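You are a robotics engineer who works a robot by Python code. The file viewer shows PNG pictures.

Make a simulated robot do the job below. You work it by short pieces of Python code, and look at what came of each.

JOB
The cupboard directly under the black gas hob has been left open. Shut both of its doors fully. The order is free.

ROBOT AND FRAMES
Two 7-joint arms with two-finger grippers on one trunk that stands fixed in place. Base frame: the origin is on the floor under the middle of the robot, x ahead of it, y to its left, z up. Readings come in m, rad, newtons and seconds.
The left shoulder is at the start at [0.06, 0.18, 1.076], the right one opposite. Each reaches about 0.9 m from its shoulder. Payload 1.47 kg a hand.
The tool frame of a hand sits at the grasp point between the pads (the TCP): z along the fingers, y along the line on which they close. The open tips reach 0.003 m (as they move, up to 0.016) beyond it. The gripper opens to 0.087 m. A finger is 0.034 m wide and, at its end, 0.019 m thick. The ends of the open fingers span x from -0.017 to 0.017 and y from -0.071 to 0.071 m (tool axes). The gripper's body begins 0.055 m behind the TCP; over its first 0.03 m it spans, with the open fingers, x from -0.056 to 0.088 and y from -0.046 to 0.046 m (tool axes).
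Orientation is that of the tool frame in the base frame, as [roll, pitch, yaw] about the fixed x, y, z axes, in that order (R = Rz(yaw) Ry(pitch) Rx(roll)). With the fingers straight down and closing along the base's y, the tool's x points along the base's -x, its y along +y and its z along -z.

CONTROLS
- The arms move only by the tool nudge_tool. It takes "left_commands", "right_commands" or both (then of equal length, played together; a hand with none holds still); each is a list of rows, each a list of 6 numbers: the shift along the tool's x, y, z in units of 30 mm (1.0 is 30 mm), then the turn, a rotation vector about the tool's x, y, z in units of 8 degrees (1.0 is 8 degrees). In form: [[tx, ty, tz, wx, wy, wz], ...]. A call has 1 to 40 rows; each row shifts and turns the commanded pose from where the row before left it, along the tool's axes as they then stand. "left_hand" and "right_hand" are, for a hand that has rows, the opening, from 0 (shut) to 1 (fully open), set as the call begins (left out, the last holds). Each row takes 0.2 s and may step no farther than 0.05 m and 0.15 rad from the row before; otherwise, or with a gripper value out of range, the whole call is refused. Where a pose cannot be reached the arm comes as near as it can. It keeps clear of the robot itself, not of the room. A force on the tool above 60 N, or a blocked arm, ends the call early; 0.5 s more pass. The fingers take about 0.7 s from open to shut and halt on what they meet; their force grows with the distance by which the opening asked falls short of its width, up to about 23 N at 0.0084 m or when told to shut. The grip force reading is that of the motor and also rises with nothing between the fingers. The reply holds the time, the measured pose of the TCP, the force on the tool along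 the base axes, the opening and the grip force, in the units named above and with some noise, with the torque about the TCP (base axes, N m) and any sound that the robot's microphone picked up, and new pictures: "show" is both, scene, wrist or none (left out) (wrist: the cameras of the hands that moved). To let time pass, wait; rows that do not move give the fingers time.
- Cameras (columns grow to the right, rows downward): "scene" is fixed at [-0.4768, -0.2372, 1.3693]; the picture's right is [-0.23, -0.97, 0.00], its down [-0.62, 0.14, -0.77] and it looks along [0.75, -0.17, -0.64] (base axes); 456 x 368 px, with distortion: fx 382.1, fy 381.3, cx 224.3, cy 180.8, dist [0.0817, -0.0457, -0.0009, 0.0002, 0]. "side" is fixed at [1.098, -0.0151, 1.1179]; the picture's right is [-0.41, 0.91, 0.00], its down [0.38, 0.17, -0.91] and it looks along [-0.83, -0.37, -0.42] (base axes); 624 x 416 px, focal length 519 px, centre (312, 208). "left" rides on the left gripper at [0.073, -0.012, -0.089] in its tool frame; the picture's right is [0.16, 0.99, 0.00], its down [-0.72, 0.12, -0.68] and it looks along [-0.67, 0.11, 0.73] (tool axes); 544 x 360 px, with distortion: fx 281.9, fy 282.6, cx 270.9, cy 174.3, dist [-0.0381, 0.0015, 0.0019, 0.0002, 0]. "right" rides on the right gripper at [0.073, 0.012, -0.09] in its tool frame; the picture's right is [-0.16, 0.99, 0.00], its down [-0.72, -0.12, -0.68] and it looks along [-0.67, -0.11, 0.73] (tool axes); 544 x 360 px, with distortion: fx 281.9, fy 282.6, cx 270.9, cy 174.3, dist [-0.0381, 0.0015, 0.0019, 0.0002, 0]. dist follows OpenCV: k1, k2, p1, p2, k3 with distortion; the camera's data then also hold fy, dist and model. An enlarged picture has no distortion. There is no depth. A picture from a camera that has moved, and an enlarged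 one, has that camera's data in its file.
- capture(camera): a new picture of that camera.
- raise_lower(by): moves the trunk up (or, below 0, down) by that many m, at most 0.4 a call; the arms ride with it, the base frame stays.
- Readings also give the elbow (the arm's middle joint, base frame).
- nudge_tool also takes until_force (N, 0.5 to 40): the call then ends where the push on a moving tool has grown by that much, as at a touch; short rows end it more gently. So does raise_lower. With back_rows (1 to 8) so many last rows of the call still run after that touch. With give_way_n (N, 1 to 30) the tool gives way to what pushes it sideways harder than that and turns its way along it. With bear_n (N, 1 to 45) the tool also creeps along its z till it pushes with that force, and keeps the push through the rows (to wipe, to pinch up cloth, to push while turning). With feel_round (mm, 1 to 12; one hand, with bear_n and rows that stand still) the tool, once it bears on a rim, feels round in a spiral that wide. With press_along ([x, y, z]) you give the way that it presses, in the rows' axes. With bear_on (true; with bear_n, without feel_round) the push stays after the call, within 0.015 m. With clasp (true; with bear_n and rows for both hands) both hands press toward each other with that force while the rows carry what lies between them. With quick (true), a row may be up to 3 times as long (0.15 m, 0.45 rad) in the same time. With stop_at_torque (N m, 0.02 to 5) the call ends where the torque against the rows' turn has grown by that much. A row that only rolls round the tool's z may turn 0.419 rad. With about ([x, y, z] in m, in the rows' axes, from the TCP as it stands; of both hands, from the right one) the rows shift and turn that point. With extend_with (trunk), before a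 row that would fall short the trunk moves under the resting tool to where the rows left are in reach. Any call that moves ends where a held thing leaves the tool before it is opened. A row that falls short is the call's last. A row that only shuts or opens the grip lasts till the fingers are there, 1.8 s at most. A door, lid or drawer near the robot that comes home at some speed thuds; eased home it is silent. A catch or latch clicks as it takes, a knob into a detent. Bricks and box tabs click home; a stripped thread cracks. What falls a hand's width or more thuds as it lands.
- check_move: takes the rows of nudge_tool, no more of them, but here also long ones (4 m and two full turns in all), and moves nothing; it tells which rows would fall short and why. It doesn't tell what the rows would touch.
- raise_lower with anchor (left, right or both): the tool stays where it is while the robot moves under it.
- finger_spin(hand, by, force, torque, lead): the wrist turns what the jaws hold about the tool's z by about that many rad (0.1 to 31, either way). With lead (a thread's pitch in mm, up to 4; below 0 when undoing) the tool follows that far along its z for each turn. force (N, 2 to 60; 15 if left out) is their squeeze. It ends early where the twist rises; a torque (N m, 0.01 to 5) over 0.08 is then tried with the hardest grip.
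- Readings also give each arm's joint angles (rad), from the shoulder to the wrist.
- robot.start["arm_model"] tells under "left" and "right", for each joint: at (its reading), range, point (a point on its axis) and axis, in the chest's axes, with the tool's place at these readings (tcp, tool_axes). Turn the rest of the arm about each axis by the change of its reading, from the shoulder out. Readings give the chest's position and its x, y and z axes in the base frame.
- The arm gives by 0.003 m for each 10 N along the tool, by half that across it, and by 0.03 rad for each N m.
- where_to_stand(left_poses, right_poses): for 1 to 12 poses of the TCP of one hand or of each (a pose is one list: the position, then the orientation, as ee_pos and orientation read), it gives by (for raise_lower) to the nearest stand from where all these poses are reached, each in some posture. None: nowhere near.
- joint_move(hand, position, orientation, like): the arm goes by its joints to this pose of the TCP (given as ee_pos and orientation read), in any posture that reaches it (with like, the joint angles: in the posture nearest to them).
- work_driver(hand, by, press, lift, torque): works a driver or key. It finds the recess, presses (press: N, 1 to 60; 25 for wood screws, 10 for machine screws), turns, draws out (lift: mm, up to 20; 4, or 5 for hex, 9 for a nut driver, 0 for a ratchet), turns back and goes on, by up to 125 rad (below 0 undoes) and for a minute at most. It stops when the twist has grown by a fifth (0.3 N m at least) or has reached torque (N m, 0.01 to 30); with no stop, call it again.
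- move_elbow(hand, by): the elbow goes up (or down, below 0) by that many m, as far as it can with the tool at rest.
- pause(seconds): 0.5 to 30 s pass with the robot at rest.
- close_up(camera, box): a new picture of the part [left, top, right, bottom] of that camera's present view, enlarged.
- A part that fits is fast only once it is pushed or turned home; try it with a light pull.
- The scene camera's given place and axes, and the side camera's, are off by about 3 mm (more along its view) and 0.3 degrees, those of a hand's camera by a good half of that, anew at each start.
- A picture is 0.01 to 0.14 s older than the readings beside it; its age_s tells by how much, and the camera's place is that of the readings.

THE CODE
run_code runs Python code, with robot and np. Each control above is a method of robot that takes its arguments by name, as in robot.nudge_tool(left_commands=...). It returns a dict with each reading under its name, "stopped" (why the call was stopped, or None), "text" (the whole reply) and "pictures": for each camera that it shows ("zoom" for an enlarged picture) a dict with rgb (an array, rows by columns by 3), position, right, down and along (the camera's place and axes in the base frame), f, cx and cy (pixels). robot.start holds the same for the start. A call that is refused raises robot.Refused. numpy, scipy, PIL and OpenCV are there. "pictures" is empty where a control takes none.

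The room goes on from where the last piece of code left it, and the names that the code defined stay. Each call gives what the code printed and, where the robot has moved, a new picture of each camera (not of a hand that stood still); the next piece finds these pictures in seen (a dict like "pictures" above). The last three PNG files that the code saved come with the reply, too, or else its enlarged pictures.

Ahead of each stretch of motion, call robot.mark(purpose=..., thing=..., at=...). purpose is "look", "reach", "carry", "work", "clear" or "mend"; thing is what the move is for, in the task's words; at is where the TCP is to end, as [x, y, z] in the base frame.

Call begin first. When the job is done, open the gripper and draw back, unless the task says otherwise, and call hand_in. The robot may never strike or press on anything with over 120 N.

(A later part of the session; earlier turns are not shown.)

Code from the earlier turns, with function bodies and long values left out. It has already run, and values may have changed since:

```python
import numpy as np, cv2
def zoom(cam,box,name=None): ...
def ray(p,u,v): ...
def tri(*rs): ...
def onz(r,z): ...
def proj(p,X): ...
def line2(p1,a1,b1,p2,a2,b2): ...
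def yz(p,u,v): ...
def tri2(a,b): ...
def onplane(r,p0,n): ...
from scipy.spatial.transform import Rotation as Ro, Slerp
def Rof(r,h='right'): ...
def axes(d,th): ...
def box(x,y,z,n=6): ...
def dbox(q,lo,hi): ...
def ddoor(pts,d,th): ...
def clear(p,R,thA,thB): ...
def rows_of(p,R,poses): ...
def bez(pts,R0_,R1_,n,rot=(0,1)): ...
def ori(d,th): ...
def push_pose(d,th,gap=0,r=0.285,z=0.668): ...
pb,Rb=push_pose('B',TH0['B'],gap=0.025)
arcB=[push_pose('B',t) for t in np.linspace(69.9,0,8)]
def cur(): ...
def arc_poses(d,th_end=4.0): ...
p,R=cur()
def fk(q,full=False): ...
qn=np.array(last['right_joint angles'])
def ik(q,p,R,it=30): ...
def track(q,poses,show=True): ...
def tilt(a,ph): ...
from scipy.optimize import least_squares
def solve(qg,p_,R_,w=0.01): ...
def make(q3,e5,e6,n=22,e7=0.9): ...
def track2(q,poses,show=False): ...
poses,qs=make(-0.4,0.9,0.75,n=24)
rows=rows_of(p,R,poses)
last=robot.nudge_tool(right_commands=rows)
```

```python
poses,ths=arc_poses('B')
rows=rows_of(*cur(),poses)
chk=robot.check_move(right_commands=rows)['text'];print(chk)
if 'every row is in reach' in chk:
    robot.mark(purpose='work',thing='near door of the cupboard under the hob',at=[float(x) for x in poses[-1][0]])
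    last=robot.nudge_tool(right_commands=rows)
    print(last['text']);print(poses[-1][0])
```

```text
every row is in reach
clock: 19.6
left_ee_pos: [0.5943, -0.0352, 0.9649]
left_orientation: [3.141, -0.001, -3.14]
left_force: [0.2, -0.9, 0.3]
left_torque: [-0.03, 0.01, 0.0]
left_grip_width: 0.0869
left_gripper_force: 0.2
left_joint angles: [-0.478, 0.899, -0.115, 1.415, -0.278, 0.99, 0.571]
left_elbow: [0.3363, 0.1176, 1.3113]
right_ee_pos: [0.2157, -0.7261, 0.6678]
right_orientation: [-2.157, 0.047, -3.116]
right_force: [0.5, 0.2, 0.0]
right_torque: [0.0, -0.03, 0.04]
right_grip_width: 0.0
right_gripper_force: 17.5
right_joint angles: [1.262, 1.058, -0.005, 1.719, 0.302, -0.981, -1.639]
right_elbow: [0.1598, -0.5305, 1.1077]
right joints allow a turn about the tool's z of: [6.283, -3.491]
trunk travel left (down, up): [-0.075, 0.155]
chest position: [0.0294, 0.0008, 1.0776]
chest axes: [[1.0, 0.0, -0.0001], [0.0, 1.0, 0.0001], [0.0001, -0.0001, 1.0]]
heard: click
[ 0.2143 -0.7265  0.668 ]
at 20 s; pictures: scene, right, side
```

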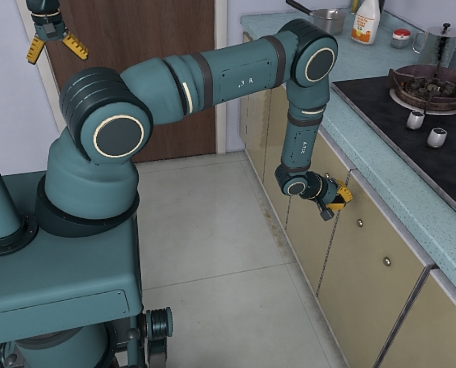

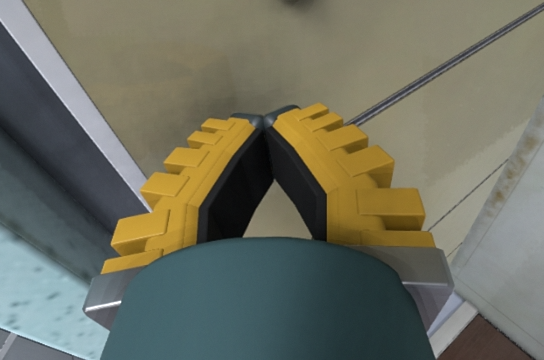

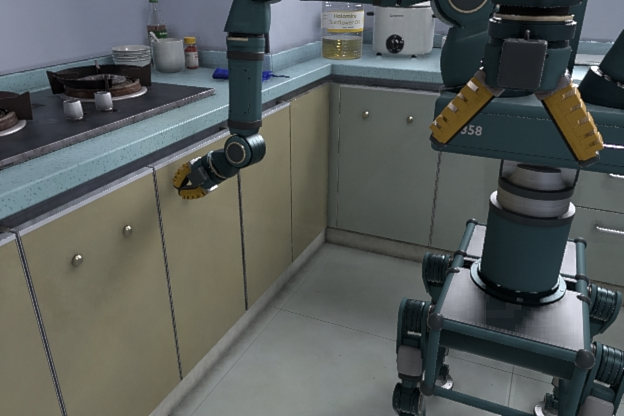

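```python
zoom('side',[105,135,210,205],'d2')
zoom('scene',[320,150,400,215],'s2')
zoom('scene',[300,140,456,300],'s3')
```

```text
d2 {'position': array([ 1.098 , -0.0151,  1.1179]), 'right': array([-0.4084,  0.9128,  0.    ]), 'down': array([ 0.3839,  0.1718, -0.9073]), 'along': array([-0.8281, -0.3705, -0.4206]), 'f': 3085.2, 'cx': 1230.2, 'cy': 433.8, 'age_s': 0.065, 'rgb': (416, 624, 3)}
s2 {'position': array([-0.4768, -0.2372,  1.3693]), 'right': array([-0.2262, -0.9741,  0.    ]), 'down': array([-0.6203,  0.144 , -0.7711]), 'along': array([ 0.7511, -0.1744, -0.6368]), 'f': 2198.8, 'cx': -543.9, 'cy': 176.2, 'age_s': 0.078, 'rgb': (373, 456, 3)}
s3 {'position': array([-0.4768, -0.2372,  1.3693]), 'right': array([-0.2262, -0.9741,  0.    ]), 'down': array([-0.6203,  0.144 , -0.7711]), 'along': array([ 0.7511, -0.1744, -0.6368]), 'f': 894.8, 'cx': -78.9, 'cy': 95.2, 'age_s': 0.078, 'rgb': (373, 456, 3)}
at 20 s; pictures: d2.png, s2.png, s3.png
```

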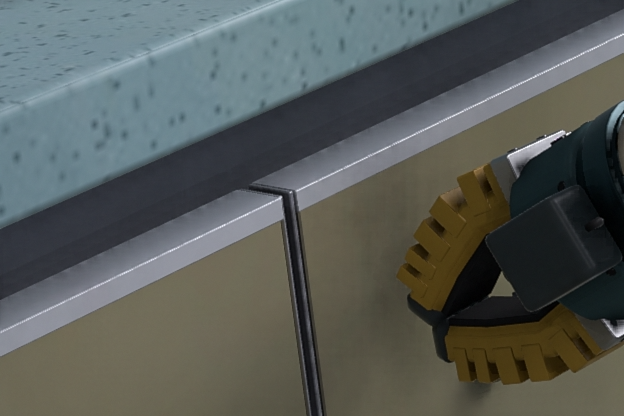

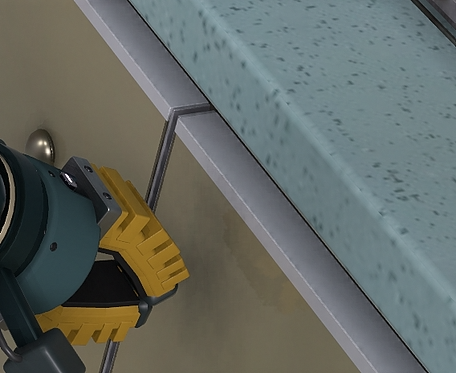

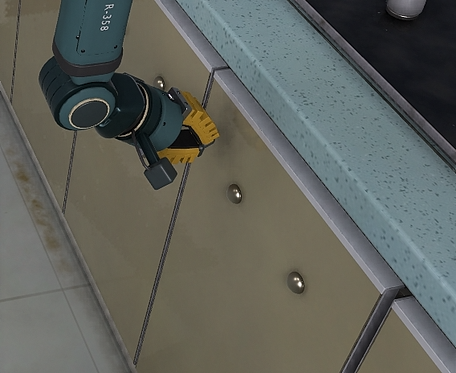

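```python
p,R=cur()
pe=np.array([0.24,-0.55,0.76]);Re=tilt(40,0)
ss=[0.13,0.30,0.48,0.65,0.80,0.91,0.98,1.0]
sl=Slerp([0,1],Ro.from_matrix([R,Re]))
c1=p+np.array([0.005,0.10,0.02])
poses=[((1-s)**2*p+2*s*(1-s)*c1+s*s*pe,sl(s*s).as_matrix()) for s in ss]
rows=rows_of(p,R,poses)
chk=robot.check_move(right_commands=rows)['text'];print(chk)
if 'every row is in reach' in chk:
    robot.mark(purpose='clear',thing='cupboard doors under the hob',at=[float(x) for x in pe])
    last=robot.nudge_tool(right_commands=rows,right_hand=1.0)
    print(last['text'])
    zoom('side',[0,90,300,290],'d4');zoom('scene',[280,100,456,300],'s4')
```

```text
every row is in reach
clock: 21.6
left_ee_pos: [0.5942, -0.0351, 0.965]
left_orientation: [3.141, -0.001, -3.14]
left_force: [0.4, -0.7, 0.5]
left_torque: [-0.02, -0.01, 0.01]
left_grip_width: 0.0869
left_gripper_force: 0.0
left_joint angles: [-0.478, 0.895, -0.115, 1.414, -0.278, 0.995, 0.571]
left_elbow: [0.3365, 0.1195, 1.3111]
right_ee_pos: [0.2405, -0.5494, 0.7584]
right_orientation: [-2.44, -0.003, -3.138]
right_force: [0.7, -0.8, 0.4]
right_torque: [-0.04, 0.03, 0.0]
right_grip_width: 0.0871
right_gripper_force: 0.1
right_joint angles: [1.105, 0.707, 0.098, 2.318, 0.611, -0.986, -1.714]
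right_elbow: [0.1815, -0.4861, 1.234]
right joints allow a turn about the tool's z of: [6.283, -3.84]
trunk travel left (down, up): [-0.075, 0.155]
chest position: [0.0296, -0.0, 1.0767]
chest axes: [[1.0, 0.0, 0.0], [0.0, 1.0, -0.0001], [0.0, 0.0001, 1.0]]
d4 {'position': array([ 1.098 , -0.0151,  1.1179]), 'right': array([-0.4084,  0.9128,  0.    ]), 'down': array([ 0.3839,  0.1718, -0.9073]), 'along': array([-0.8281, -0.3705, -0.4206]), 'f': 1079.8, 'cx': 649.0, 'cy': 245.4, 'age_s': 0.07, 'rgb': (416, 624, 3)}
s4 {'position': array([-0.4768, -0.2372,  1.3693]), 'right': array([-0.2262, -0.9741,  0.    ]), 'down': array([-0.6203,  0.144 , -0.7711]), 'along': array([ 0.7511, -0.1744, -0.6368]), 'f': 715.1, 'cx': 28.5, 'cy': 150.6, 'age_s': 0.082, 'rgb': (373, 456, 3)}
at 22 s; pictures: scene, right, side, d4.png, s4.png
```

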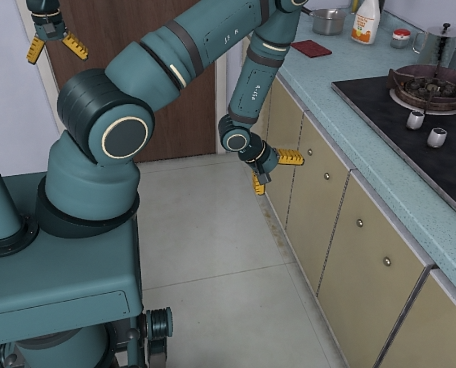

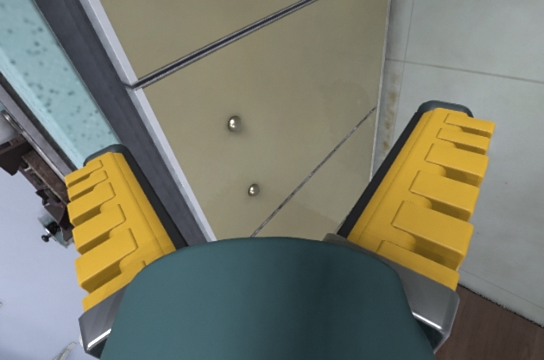

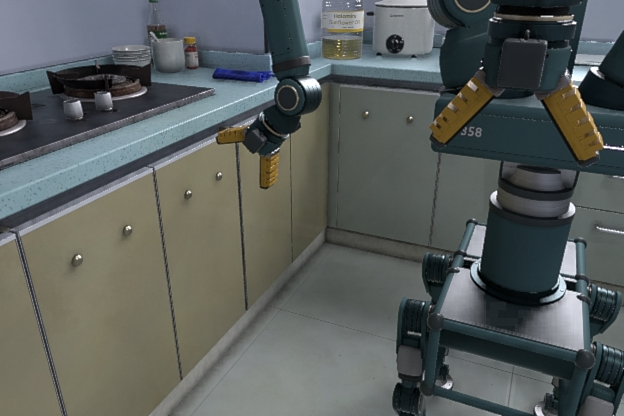

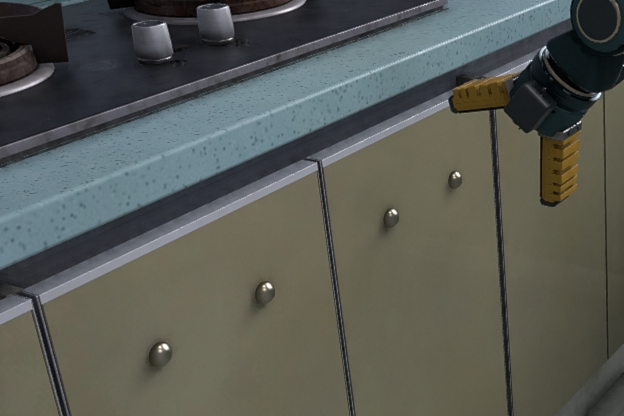

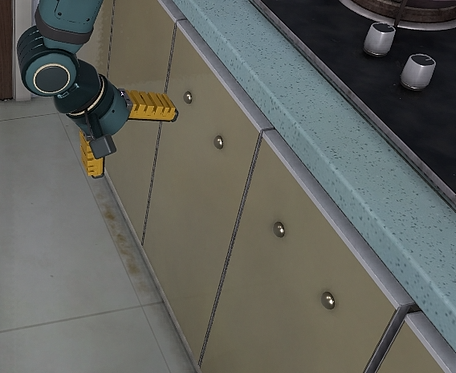

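Request:
hand_in()

```text
Handed in.
```

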